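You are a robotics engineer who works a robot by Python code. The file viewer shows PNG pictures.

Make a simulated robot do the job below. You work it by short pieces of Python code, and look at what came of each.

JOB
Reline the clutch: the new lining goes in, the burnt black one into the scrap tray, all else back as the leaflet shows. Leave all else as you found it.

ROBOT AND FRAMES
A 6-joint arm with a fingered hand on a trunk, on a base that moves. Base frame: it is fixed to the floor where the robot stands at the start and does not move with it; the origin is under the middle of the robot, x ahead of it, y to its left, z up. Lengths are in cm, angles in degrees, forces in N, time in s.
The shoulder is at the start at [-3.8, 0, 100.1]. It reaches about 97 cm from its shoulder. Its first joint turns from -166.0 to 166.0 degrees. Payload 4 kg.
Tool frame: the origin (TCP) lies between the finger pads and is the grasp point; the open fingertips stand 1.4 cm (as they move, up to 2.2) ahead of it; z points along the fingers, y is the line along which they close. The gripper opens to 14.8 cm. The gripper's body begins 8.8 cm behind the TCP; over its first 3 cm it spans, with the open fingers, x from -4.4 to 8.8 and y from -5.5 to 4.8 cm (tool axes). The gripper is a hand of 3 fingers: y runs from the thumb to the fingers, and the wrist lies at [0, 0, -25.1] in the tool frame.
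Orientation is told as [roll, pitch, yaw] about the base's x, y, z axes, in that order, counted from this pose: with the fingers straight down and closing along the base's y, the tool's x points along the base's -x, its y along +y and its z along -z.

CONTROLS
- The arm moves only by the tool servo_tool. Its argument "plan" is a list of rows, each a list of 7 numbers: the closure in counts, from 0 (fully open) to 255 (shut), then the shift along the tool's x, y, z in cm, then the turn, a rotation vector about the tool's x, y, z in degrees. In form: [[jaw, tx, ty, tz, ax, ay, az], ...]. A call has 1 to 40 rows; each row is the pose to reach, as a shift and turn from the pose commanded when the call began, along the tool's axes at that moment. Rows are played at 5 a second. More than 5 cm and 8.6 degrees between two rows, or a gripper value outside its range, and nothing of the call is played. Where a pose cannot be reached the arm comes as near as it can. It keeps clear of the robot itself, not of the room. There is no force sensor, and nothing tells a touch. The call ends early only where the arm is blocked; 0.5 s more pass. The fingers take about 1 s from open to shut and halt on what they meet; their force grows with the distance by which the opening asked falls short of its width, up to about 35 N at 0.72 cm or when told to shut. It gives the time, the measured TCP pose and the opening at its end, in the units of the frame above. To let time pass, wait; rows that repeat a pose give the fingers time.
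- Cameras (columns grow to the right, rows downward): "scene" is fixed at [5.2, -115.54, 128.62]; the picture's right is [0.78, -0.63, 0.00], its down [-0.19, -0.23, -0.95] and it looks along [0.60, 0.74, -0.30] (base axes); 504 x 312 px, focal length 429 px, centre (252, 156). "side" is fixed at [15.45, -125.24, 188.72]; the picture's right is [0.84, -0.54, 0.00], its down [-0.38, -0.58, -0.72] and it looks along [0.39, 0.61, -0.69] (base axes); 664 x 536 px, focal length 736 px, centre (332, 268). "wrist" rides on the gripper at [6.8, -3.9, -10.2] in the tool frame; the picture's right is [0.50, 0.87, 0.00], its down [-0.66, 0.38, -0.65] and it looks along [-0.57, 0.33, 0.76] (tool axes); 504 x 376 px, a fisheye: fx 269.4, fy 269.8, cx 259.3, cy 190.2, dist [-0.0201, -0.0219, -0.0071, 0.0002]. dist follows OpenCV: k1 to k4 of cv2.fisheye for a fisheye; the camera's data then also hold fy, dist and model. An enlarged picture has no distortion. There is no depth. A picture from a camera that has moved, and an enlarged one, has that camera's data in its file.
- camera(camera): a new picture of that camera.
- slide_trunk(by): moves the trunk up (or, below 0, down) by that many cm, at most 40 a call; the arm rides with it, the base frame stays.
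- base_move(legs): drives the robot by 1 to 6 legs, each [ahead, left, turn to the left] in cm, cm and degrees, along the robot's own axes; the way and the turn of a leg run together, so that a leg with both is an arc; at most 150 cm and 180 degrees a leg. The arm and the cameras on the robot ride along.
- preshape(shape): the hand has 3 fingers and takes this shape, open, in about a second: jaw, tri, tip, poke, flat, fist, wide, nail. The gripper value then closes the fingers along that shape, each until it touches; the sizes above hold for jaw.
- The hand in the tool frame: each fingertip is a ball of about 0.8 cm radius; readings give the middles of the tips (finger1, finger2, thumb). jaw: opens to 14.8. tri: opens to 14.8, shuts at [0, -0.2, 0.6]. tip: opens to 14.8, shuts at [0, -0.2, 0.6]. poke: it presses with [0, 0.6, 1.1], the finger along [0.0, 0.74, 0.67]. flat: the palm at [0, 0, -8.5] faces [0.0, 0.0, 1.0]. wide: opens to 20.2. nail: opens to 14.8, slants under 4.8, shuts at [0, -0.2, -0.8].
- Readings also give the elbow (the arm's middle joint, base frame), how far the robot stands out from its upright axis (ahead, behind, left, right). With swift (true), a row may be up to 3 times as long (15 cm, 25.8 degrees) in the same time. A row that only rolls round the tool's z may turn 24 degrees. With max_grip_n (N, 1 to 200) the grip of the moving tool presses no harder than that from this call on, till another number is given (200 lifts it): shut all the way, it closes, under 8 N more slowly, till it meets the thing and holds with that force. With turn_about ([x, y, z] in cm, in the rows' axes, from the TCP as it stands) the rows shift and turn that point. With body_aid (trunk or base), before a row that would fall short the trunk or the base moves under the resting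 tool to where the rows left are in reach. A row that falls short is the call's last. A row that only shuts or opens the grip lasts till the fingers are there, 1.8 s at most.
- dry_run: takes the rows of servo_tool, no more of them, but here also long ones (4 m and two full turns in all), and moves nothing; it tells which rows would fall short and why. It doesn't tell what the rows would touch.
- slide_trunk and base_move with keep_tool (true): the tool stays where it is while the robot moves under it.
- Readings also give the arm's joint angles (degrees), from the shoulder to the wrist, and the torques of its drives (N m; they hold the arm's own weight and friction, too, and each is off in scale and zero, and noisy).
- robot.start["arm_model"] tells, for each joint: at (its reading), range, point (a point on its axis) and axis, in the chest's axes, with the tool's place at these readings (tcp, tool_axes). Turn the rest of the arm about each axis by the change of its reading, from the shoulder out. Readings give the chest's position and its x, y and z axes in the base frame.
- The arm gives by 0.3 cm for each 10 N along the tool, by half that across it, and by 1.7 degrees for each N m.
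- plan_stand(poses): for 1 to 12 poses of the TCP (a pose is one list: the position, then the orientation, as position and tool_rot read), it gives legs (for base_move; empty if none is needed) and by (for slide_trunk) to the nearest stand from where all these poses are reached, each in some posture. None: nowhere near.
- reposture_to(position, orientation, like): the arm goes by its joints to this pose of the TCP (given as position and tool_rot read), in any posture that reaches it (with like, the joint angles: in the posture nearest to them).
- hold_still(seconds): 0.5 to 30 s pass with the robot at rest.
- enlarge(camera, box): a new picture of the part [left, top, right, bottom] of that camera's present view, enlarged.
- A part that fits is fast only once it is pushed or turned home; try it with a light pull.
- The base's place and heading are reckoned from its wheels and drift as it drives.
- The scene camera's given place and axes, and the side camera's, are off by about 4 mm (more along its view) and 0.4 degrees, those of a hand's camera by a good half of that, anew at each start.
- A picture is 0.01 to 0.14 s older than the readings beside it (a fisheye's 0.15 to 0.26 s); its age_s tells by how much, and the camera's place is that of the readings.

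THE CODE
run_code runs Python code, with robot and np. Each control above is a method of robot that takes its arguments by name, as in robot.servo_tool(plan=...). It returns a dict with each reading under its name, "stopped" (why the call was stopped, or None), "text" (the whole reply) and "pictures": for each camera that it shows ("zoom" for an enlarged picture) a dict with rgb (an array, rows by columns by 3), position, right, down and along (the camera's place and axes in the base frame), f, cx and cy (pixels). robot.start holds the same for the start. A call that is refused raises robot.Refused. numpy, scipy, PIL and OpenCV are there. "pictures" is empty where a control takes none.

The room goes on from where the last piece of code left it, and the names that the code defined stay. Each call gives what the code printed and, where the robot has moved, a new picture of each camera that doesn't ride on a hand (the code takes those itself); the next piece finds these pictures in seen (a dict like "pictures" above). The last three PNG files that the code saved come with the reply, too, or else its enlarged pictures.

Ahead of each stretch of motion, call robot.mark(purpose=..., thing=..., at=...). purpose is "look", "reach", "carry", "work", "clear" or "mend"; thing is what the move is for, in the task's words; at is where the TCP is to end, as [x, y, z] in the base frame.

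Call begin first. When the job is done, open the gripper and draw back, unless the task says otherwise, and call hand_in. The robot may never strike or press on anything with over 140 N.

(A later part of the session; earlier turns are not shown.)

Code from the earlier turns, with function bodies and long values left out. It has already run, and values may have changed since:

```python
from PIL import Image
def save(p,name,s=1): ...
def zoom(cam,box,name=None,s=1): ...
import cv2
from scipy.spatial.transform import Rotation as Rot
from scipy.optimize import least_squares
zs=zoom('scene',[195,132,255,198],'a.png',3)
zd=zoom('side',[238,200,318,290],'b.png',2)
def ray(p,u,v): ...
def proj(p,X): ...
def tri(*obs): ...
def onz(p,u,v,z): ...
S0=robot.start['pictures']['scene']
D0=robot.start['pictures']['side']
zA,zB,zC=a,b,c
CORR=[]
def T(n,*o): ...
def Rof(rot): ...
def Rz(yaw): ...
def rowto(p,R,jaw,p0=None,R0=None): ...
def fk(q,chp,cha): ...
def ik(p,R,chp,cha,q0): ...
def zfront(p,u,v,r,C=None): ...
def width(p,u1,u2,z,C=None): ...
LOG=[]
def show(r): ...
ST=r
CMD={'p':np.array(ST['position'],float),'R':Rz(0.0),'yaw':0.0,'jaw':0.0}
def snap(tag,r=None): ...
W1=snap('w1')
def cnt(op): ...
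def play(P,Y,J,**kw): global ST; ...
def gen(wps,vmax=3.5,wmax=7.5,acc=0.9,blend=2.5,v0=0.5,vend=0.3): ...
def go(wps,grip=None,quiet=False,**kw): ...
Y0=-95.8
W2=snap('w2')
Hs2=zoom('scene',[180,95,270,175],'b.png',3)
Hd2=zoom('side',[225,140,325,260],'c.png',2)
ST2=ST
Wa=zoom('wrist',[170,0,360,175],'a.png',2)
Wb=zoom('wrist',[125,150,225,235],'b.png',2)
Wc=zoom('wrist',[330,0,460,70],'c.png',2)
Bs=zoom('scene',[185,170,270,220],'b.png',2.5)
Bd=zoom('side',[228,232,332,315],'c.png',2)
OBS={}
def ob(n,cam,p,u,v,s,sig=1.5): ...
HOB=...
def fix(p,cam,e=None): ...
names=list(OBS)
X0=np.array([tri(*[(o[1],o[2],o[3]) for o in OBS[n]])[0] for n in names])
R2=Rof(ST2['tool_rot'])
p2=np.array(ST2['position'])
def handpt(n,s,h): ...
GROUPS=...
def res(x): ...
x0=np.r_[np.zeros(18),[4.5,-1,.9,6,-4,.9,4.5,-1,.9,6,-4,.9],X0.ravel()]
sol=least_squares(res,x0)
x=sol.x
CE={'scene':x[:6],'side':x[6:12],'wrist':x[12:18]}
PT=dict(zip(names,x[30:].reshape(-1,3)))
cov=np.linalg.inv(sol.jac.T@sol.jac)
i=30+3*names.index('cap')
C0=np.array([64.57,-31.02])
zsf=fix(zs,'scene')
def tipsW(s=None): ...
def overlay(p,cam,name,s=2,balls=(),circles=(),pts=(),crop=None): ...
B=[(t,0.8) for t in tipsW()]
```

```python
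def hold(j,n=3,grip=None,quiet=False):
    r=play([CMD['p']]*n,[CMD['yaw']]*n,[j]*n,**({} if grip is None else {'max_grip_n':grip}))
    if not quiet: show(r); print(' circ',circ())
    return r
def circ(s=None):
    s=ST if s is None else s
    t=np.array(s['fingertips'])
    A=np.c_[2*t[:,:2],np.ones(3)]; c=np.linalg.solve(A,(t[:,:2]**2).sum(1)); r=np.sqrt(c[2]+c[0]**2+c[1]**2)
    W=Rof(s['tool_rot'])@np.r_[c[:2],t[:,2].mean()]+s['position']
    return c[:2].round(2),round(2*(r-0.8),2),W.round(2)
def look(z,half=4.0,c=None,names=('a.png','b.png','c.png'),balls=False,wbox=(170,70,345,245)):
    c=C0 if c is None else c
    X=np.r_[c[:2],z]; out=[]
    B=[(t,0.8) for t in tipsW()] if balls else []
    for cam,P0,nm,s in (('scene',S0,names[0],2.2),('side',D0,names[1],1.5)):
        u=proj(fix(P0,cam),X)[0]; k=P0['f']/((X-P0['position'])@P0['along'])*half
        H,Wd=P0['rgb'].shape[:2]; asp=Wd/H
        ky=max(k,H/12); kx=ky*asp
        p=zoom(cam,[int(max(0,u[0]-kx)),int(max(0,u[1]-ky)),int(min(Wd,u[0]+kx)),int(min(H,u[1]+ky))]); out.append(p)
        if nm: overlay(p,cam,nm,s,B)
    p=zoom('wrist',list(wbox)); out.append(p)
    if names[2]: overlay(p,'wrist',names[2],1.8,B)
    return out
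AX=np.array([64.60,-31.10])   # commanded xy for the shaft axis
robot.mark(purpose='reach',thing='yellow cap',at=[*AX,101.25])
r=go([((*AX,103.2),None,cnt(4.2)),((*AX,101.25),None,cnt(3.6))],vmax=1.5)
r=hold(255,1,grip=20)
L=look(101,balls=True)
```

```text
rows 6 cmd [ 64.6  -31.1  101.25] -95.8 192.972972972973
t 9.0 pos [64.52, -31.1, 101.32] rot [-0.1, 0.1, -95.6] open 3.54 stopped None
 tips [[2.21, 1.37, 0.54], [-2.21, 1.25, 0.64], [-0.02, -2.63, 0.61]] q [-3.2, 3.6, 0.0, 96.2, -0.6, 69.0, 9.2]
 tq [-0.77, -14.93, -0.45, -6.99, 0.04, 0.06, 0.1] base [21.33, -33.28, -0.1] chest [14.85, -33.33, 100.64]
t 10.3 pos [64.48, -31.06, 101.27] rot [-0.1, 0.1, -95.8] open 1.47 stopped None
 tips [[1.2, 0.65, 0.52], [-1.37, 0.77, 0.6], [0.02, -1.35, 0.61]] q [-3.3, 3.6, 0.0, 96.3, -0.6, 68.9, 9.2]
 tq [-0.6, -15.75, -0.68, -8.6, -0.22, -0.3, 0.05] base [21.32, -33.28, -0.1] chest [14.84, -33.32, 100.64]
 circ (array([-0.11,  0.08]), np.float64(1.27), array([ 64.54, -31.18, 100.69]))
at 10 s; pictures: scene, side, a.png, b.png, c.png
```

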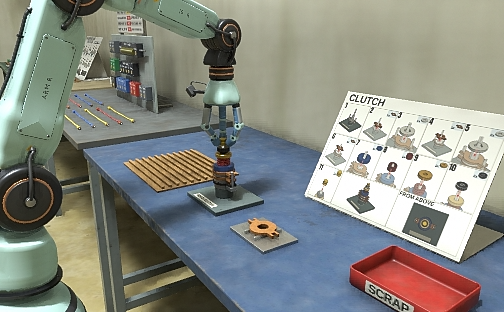

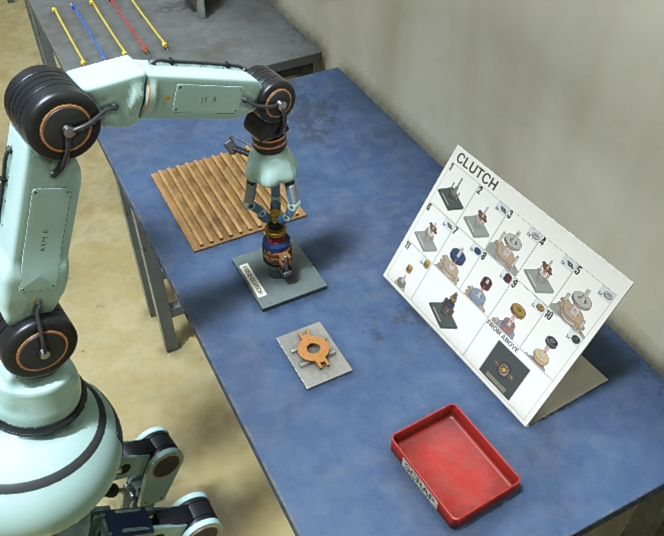

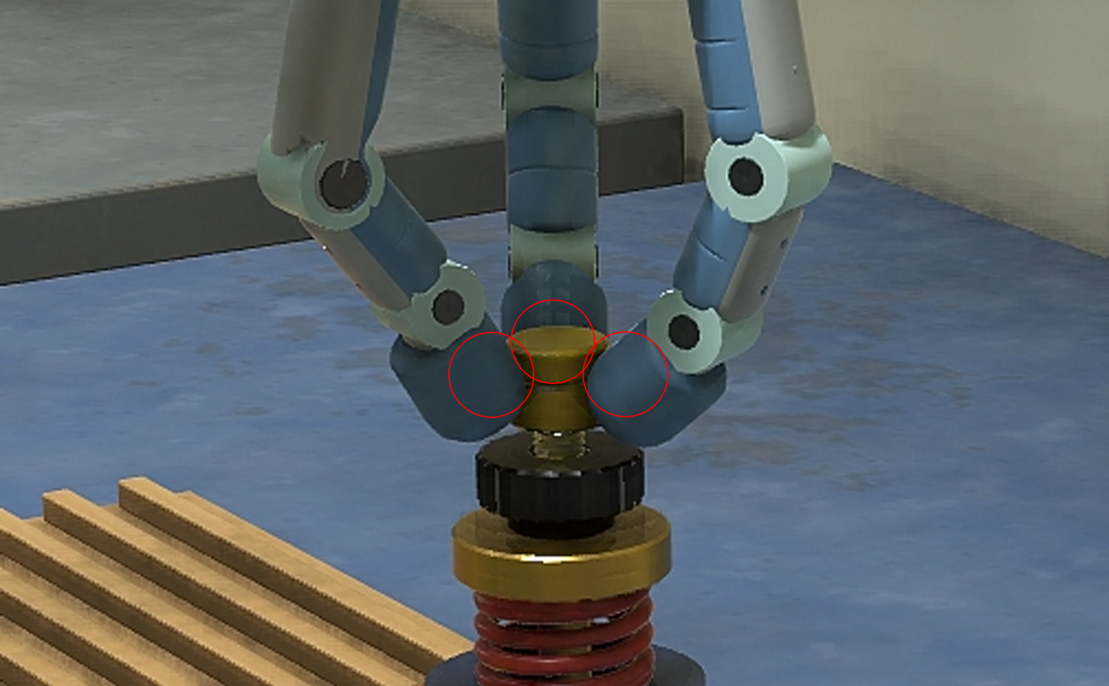

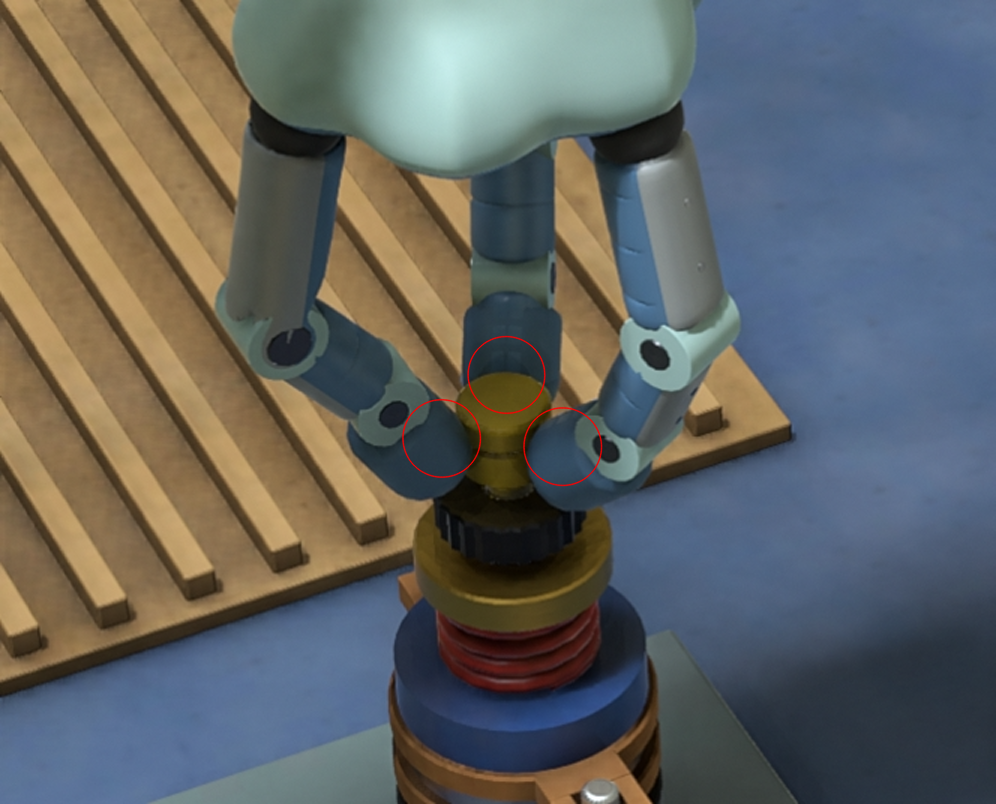

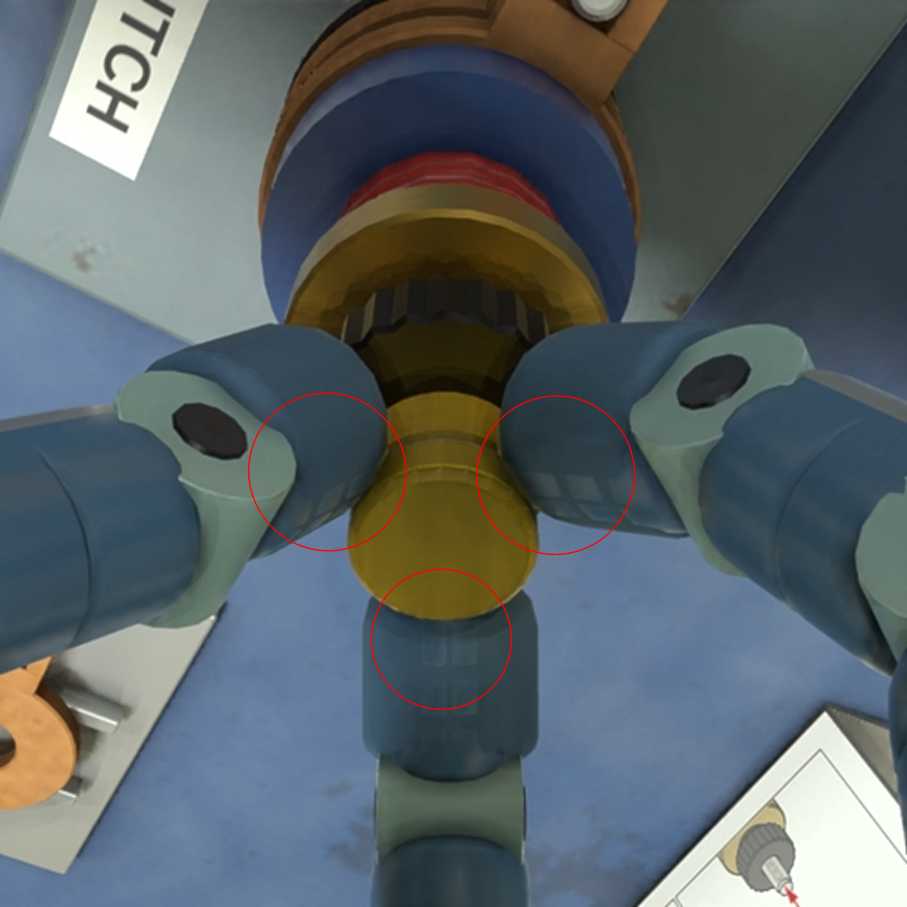

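```python
robot.mark(purpose='work',thing='yellow cap',at=[*AX,104])
r=go([((*AX,104.0),None,255)],vmax=0.6,v0=0.2)
print(circ())
L=look(101)
```

```text
rows 5 cmd [ 64.6 -31.1 104. ] -95.8 255.0
t 11.7 pos [64.59, -31.05, 103.99] rot [-0.1, 0.1, -95.6] open 1.46 stopped None
 tips [[1.18, 0.54, 0.5], [-1.3, 0.8, 0.57], [0.02, -1.35, 0.61]] q [-3.2, 2.5, 0.0, 93.0, -0.6, 73.2, 9.1]
 tq [-1.06, -14.67, -0.07, -7.74, 0.09, 0.18, 0.02] base [21.32, -33.28, -0.1] chest [14.84, -33.33, 100.64]
(array([-0.13,  0.04]), np.float64(1.2), array([ 64.62, -31.18, 103.43]))
at 12 s; pictures: scene, side, a.png, b.png, c.png
```

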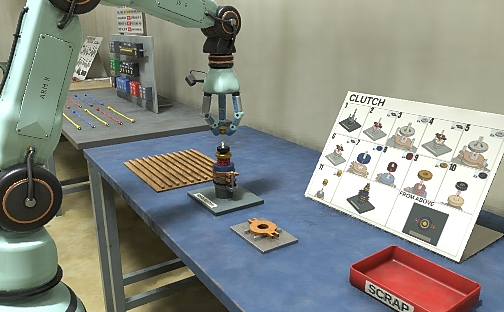

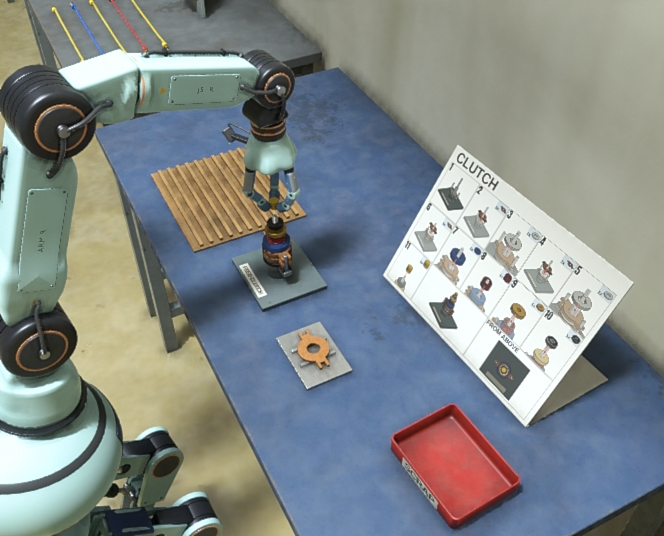

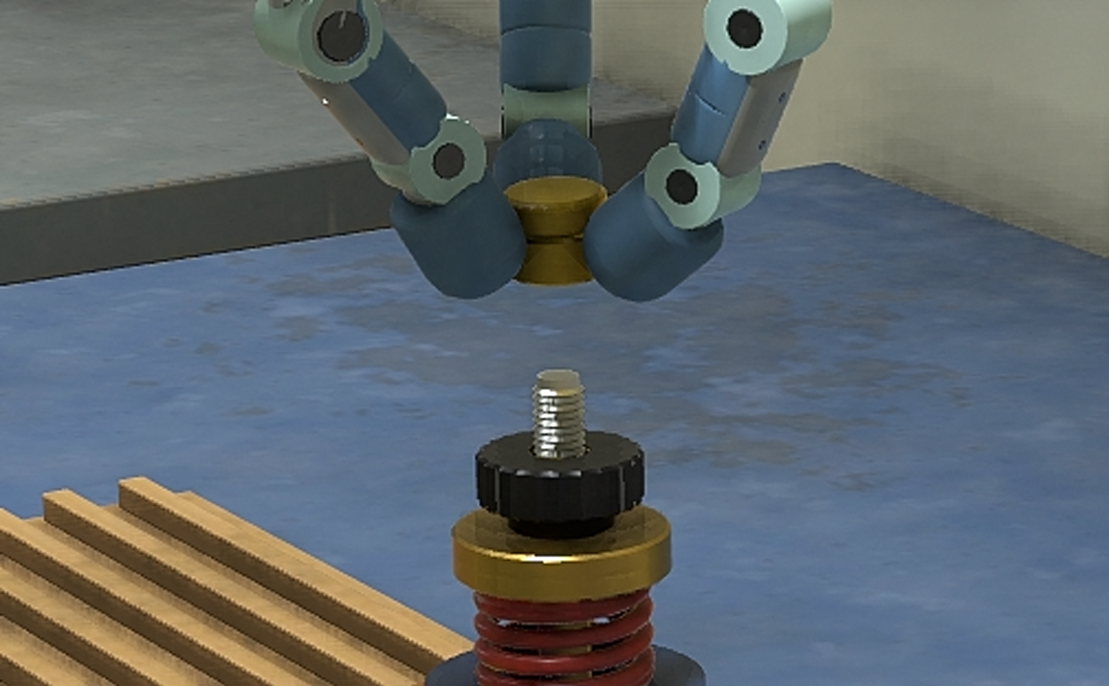

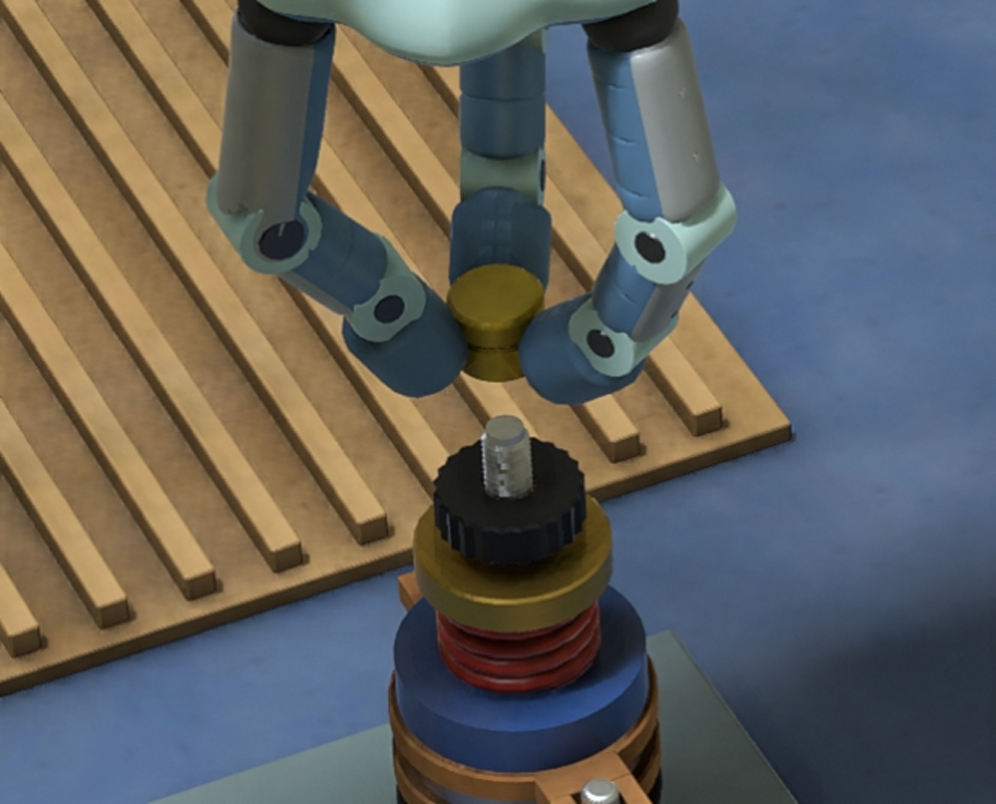

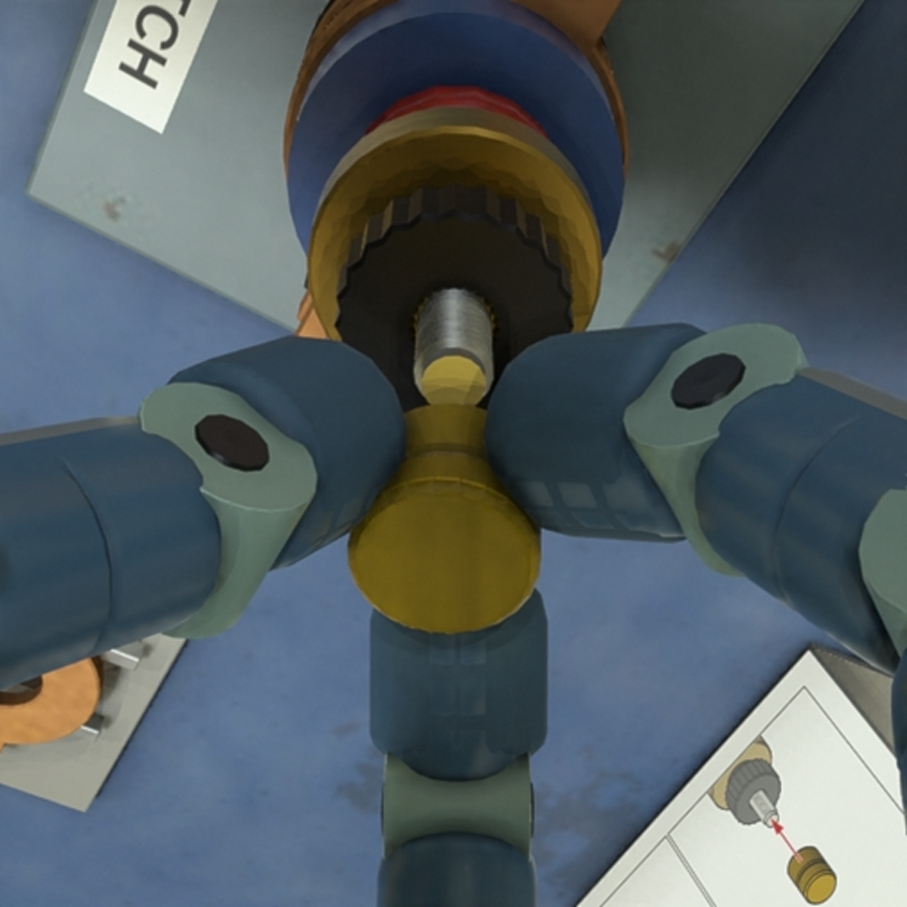

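```python
Lf=fix(L[0],'scene')
print('capbot',zfront(Lf,556/2.2,285/2.2,1.0),'shaft top',zfront(Lf,558/2.2,378/2.2,0))
ZB=84.59
SLOT={'cap':np.array([77.0,-24.5])}
robot.mark(purpose='carry',thing='yellow cap',at=[*SLOT['cap'],86.3])
r=go([((76,-25,104.3),None,255),((*SLOT['cap'],96),None,255),((*SLOT['cap'],86.65),None,255)],blend=6)
print(circ())
L=look(85.5,c=SLOT['cap'],half=3)
```

```text
capbot 102.45732327352437 shaft top 100.37509255004737
rows 13 cmd [ 77.   -24.5   86.65] -95.8 255.0
t 14.6 pos [77.07, -24.44, 86.7] rot [-0.2, 0.1, -95.6] open 1.48 stopped None
 tips [[1.12, 0.67, 0.46], [-1.34, 0.72, 0.59], [0.02, -1.35, 0.61]] q [-9.0, 31.1, 0.0, 76.8, -1.9, 61.0, 15.6]
 tq [-0.75, -23.28, -0.45, -6.43, 0.07, 0.07, 0.0] base [21.32, -33.28, -0.1] chest [14.85, -33.33, 100.64]
(array([-0.12,  0.04]), np.float64(1.19), array([ 77.09, -24.57,  86.15]))
at 15 s; pictures: scene, side, a.png, b.png, c.png
```

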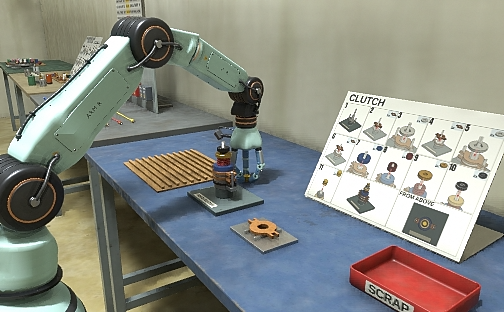

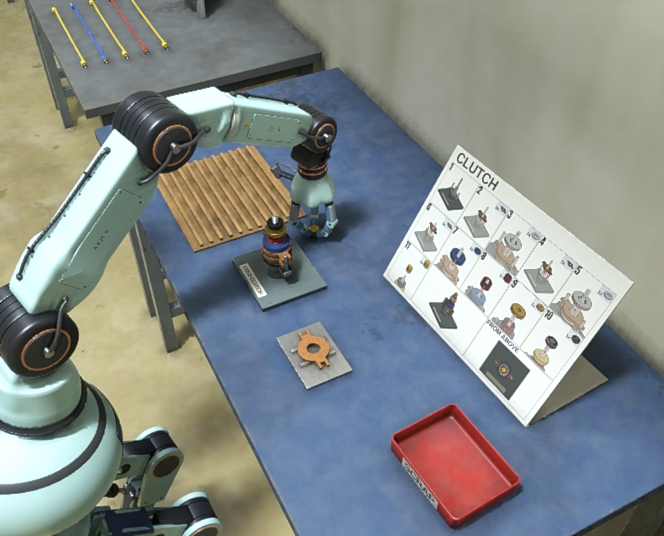

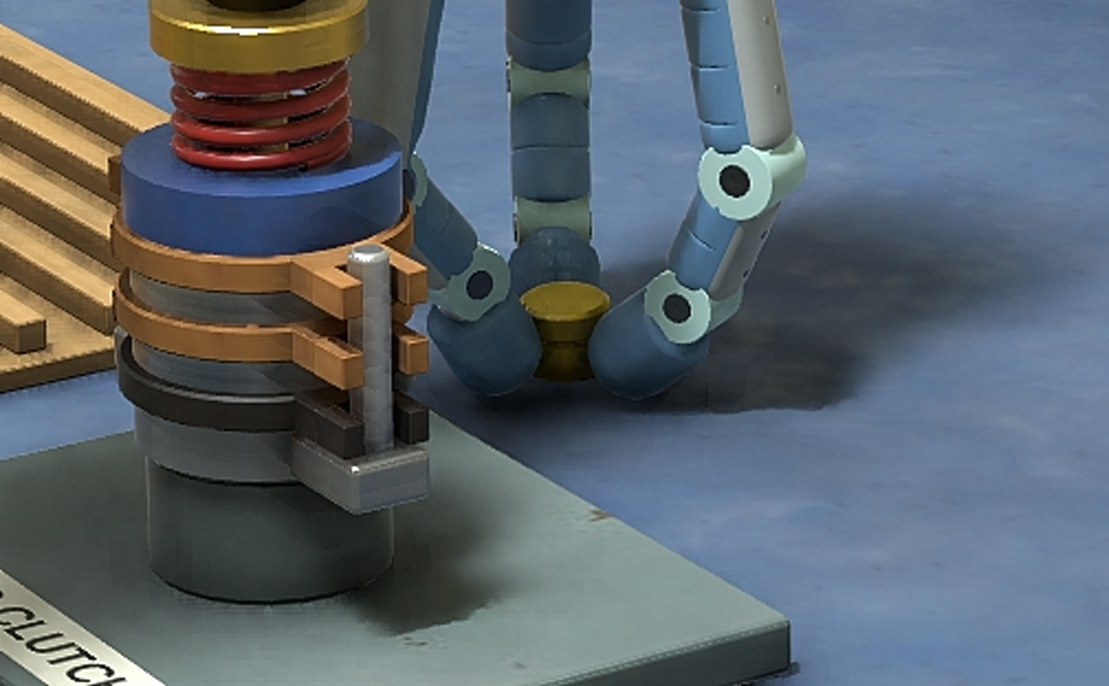

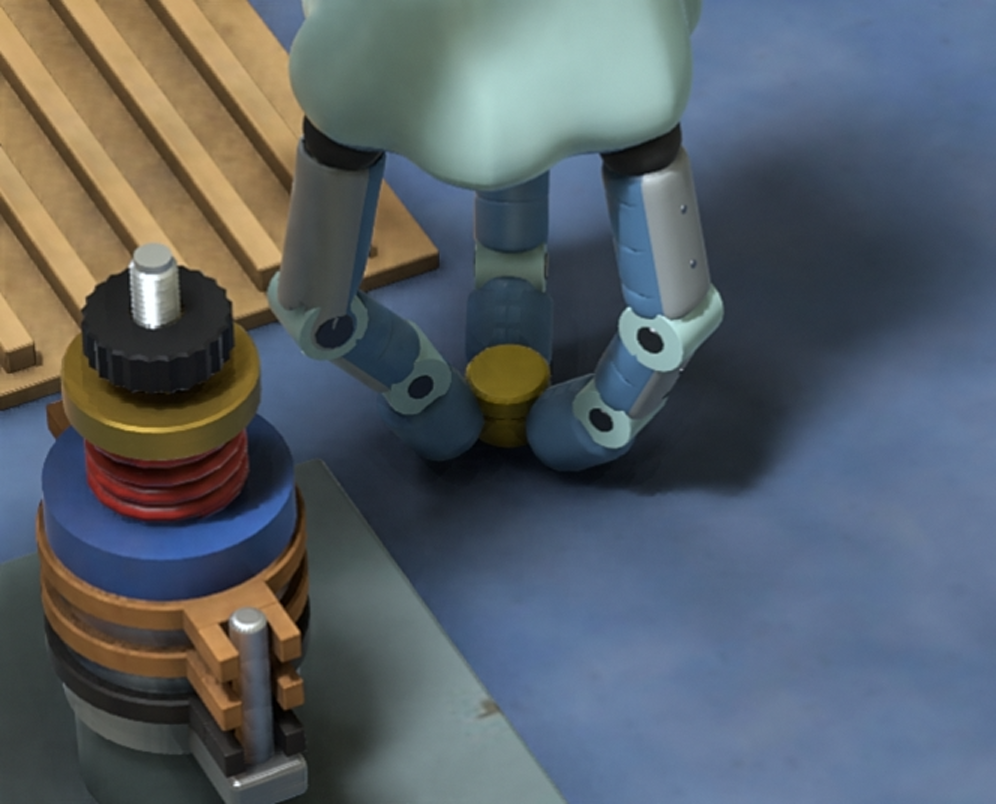

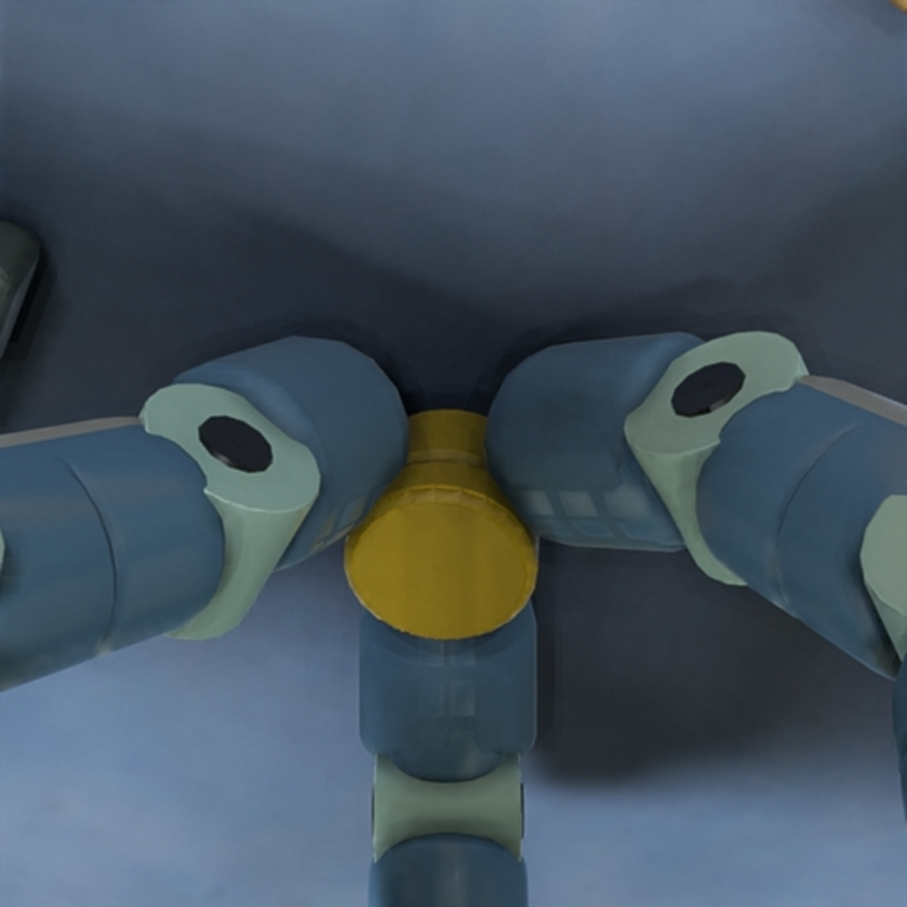

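```python
Lprev=L
r=go([((*SLOT['cap'],86.2),None,255)],vmax=0.25,v0=0.2,vend=0.15)
L=look(85.5,c=SLOT['cap'],half=3)
def shift(A,B,box,s=1):
    a=cv2.cvtColor(np.asarray(A['rgb']).astype(np.uint8),cv2.COLOR_RGB2GRAY).astype(np.float32); b=cv2.cvtColor(np.asarray(B['rgb']).astype(np.uint8),cv2.COLOR_RGB2GRAY).astype(np.float32)
    x0,y0,x1,y1=[int(v/s) for v in box]
    m=cv2.matchTemplate(b,a[y0:y1,x0:x1],cv2.TM_CCOEFF_NORMED); _,mx,_,(u,v)=cv2.minMaxLoc(m)
    du=0.5*(m[v,u-1]-m[v,u+1])/(m[v,u-1]-2*m[v,u]+m[v,u+1]); dv=0.5*(m[v-1,u]-m[v+1,u])/(m[v-1,u]-2*m[v,u]+m[v+1,u])
    return np.array([u+du-x0,v+dv-y0]),round(mx,2)
k=L[0]['f']/((np.r_[SLOT['cap'],86]-L[0]['position'])@L[0]['along'])
for n,b in [('cap',(520,275,612,330)),('joint',(650,280,705,335)),('knuckle',(700,145,790,220))]:
    d,m=shift(Lprev[0],L[0],b,2.2); print(n,d/k/0.95,m)
```

```text
rows 2 cmd [ 77.  -24.5  86.2] -95.8 255.0
t 15.5 pos [77.01, -24.49, 86.54] rot [-0.1, 0.0, -95.6] open 1.49 stopped None
 tips [[1.12, 0.67, 0.46], [-1.39, 0.72, 0.54], [0.05, -1.33, 0.51]] q [-9.0, 31.0, 0.0, 77.3, -2.0, 60.4, 15.6]
 tq [-1.98, -19.81, -0.55, -5.28, 0.27, 0.13, 0.07] base [21.33, -33.28, -0.1] chest [14.83, -33.34, 100.64]
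cap [-0.005  0.232] 0.9
joint [-0.015  0.257] 0.97
knuckle [-0.035  0.254] 0.97
at 15 s; pictures: scene, side, a.png, b.png, c.png
```

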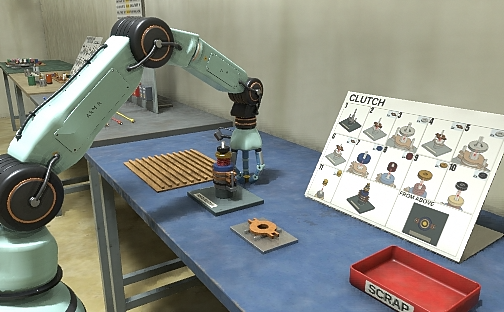

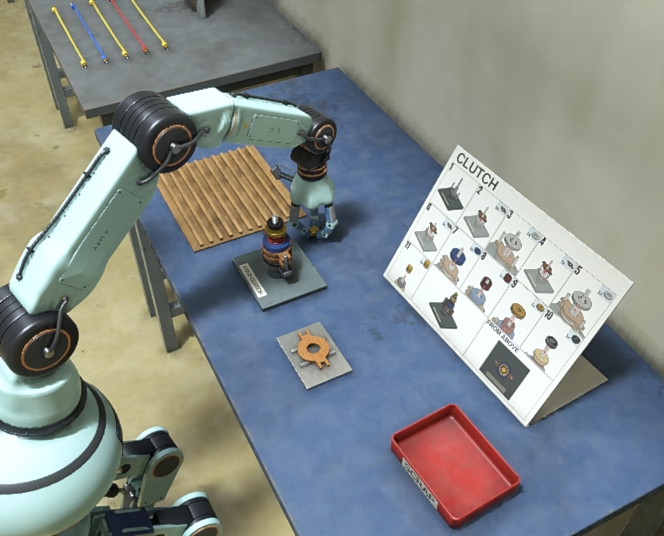

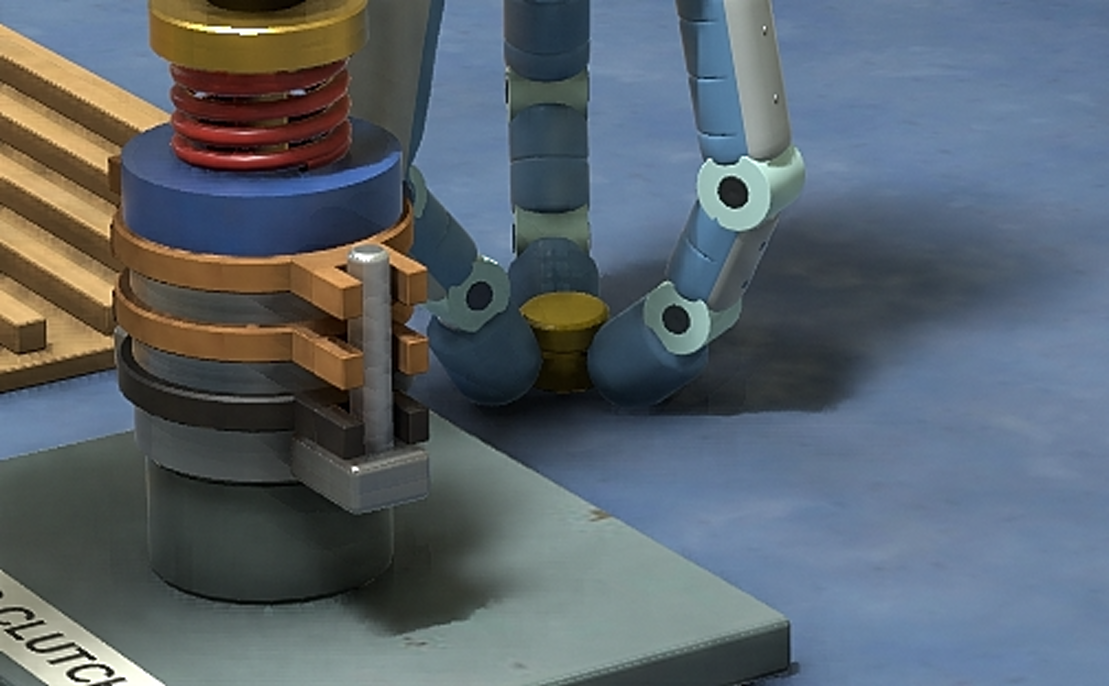

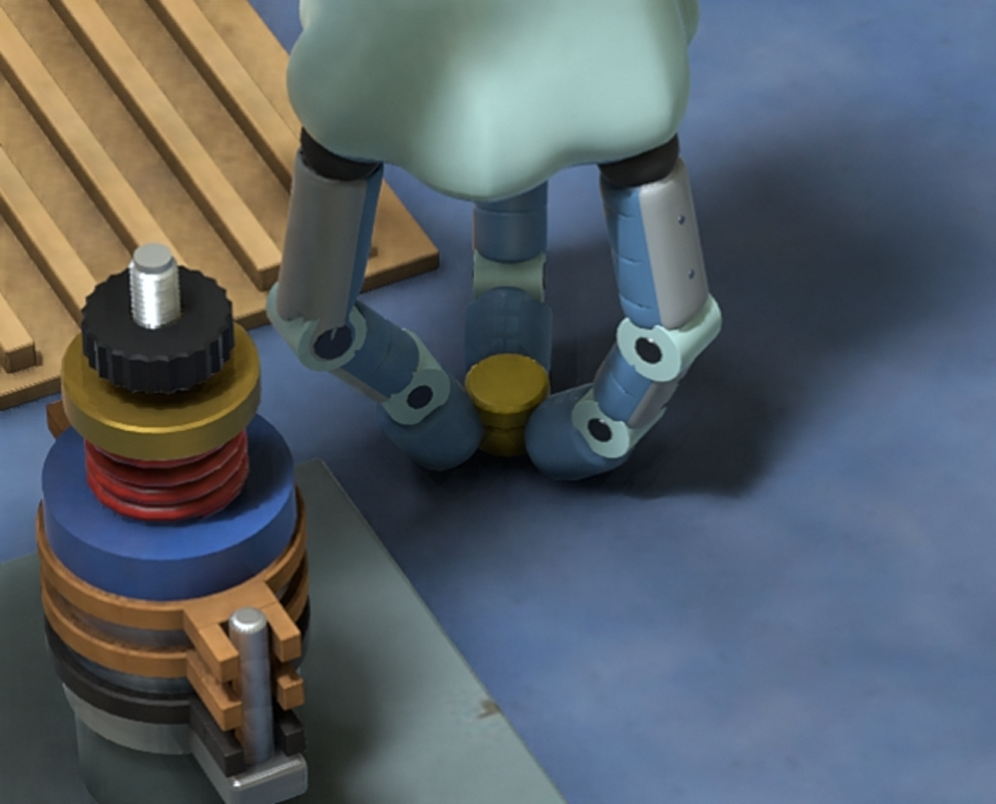

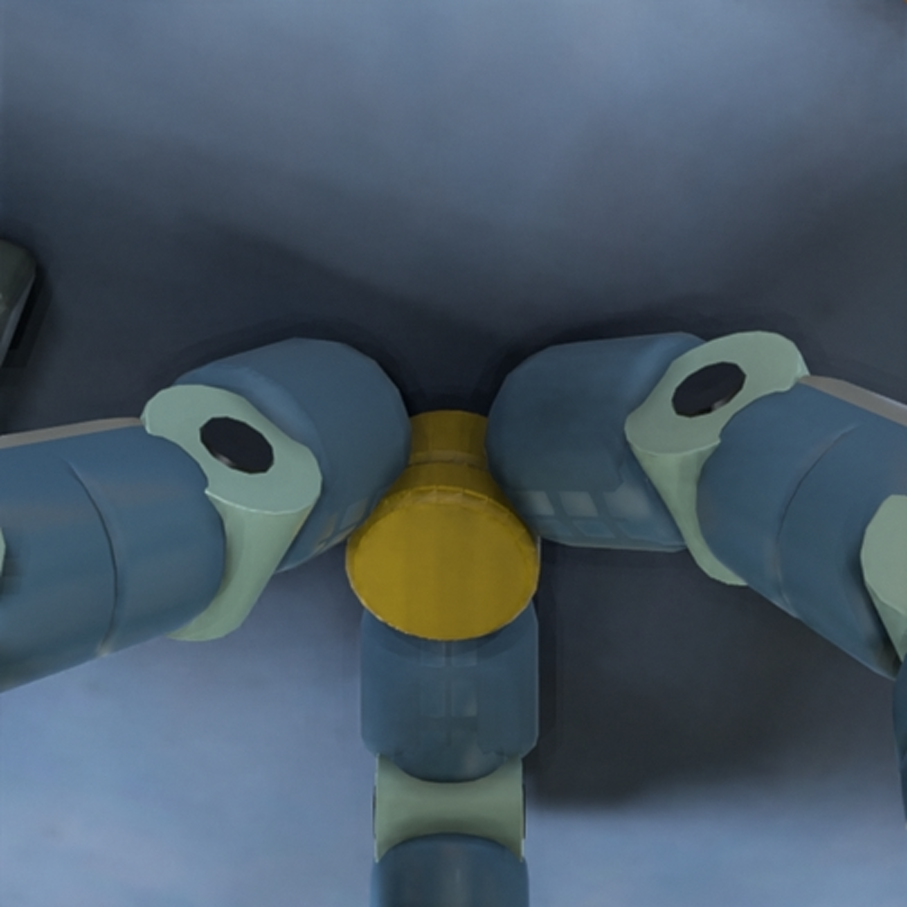

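```python
robot.mark(purpose='clear',thing='yellow cap',at=[*SLOT['cap'],86.6])
c=SLOT['cap']
r=play([np.r_[c,z] for z in (86.4,86.48,86.5,86.52,86.55,86.6)],[Y0]*6,[cnt(o) for o in (1.3,1.7,2.1,2.5,3.0,3.6)])
show(r)
L=look(85.5,c=SLOT['cap'],half=3,names=('a.png',None,'b.png'))
```

```text
t 17.6 pos [77.06, -24.3, 86.59] rot [-0.1, 0.1, -95.6] open 3.55 stopped None
 tips [[2.22, 1.33, 0.6], [-2.18, 1.22, 0.61], [0.06, -2.56, 0.61]] q [-9.1, 30.9, 0.0, 77.2, -1.9, 60.7, 15.6]
 tq [-1.08, -22.47, -0.44, -6.64, 0.03, 0.16, 0.04] base [21.33, -33.28, -0.1] chest [14.84, -33.33, 100.64]
at 18 s; pictures: scene, side, a.png, b.png
```

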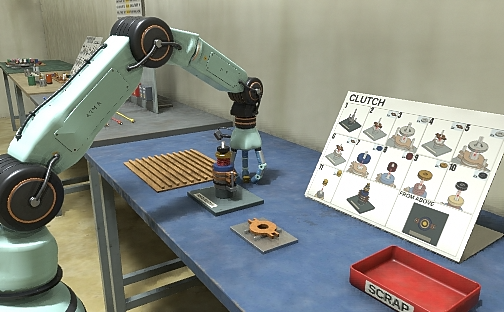

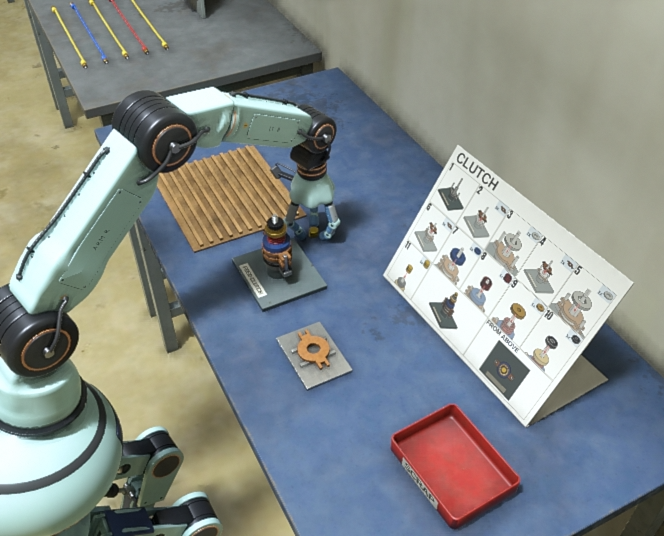

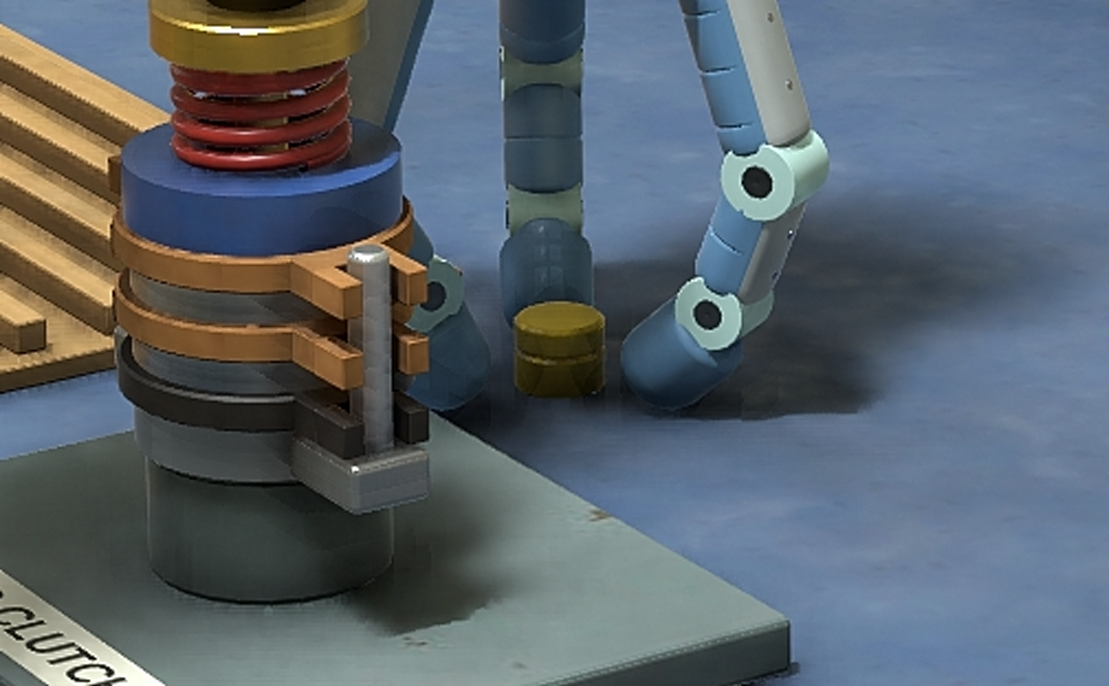

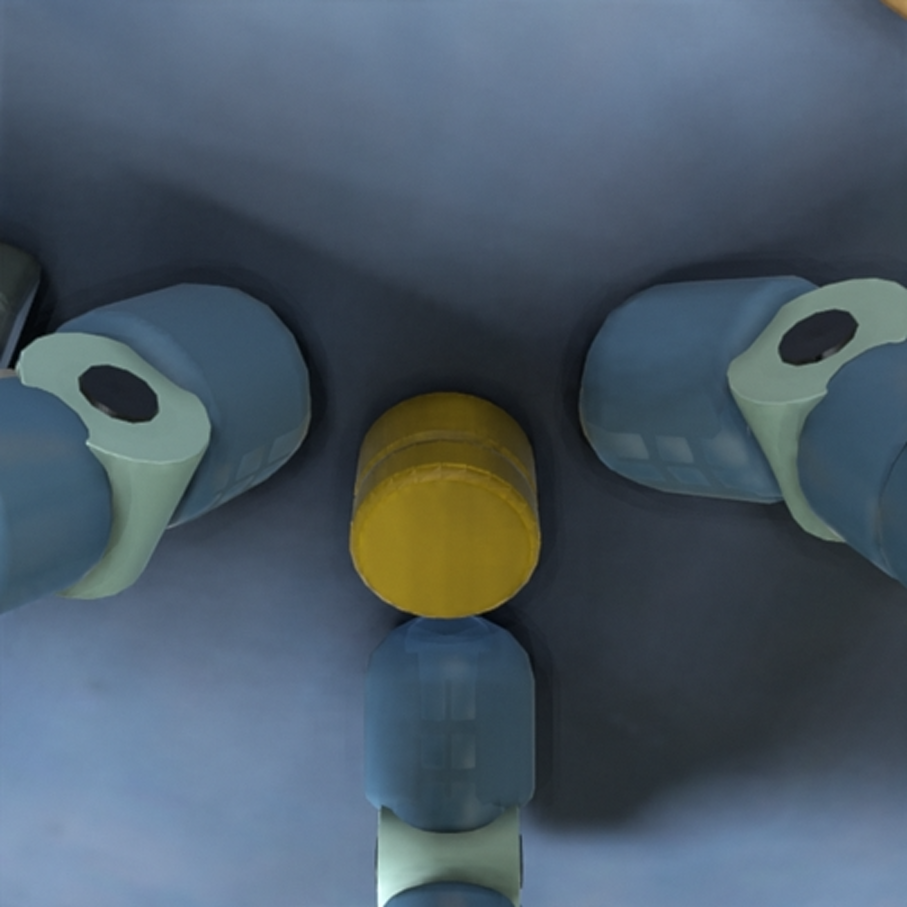

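```python
Wf=fix(L[2],'wrist'); print('cap at',onz(Wf,445/1.8,543/1.8,ZB+1.42), ST['position'])
def play(P,Y,J,**kw):
    global ST
    out=None
    for i in range(0,len(P),40):
        rows=[[float(j)]+list(map(float,CMD['R'].T@(np.asarray(p,float)-CMD['p'])))+[0.,0.,-(float(y)-CMD['yaw'])] for p,y,j in zip(P[i:i+40],Y[i:i+40],J[i:i+40])]
        out=robot.servo_tool(plan=rows,**kw)
        k=min(i+40,len(P))-1
        CMD.update(p=np.array(P[k],float),R=Rz(Y[k]),yaw=float(Y[k]),jaw=float(J[k]))
        ST=out; LOG.append((CMD['p'].copy(),CMD['yaw'],CMD['jaw'],{k:v for k,v in out.items() if k not in('pictures',)}))
        if out['stopped']: print('STOPPED',out['stopped']); break
    return out
YA=-245.8; YB=74.2
robot.mark(purpose='reach',thing='knurled nut',at=[*AX,99.35])
r=go([((*c,90),Y0,cnt(3.8)),((75,-25.5,104.5),-160,cnt(4.6)),((*AX,105),-235,cnt(5)),((*AX,99.35),YA,cnt(5))],blend=5,wmax=8.3)
L=look(99,half=3.5)
```

```text
cap at [ 77.067 -24.552  86.01 ] [77.06, -24.3, 86.59]
rows 26 cmd [ 64.6  -31.1   99.35] -245.8 168.85135135135135
t 23.2 pos [64.51, -30.91, 99.4] rot [0.2, 0.0, 114.2] open 4.89 stopped None
 tips [[2.8, 1.54, 0.59], [-2.88, 1.78, 0.57], [0.03, -3.28, 0.58]] q [-3.3, 4.4, 0.0, 98.4, -0.8, 65.9, 159.4]
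 tq [-1.08, -15.29, -0.16, -7.2, -0.03, 0.01, -0.02] base [21.32, -33.28, -0.1] chest [14.84, -33.33, 100.64]
at 23 s; pictures: scene, side, a.png, b.png, c.png
```

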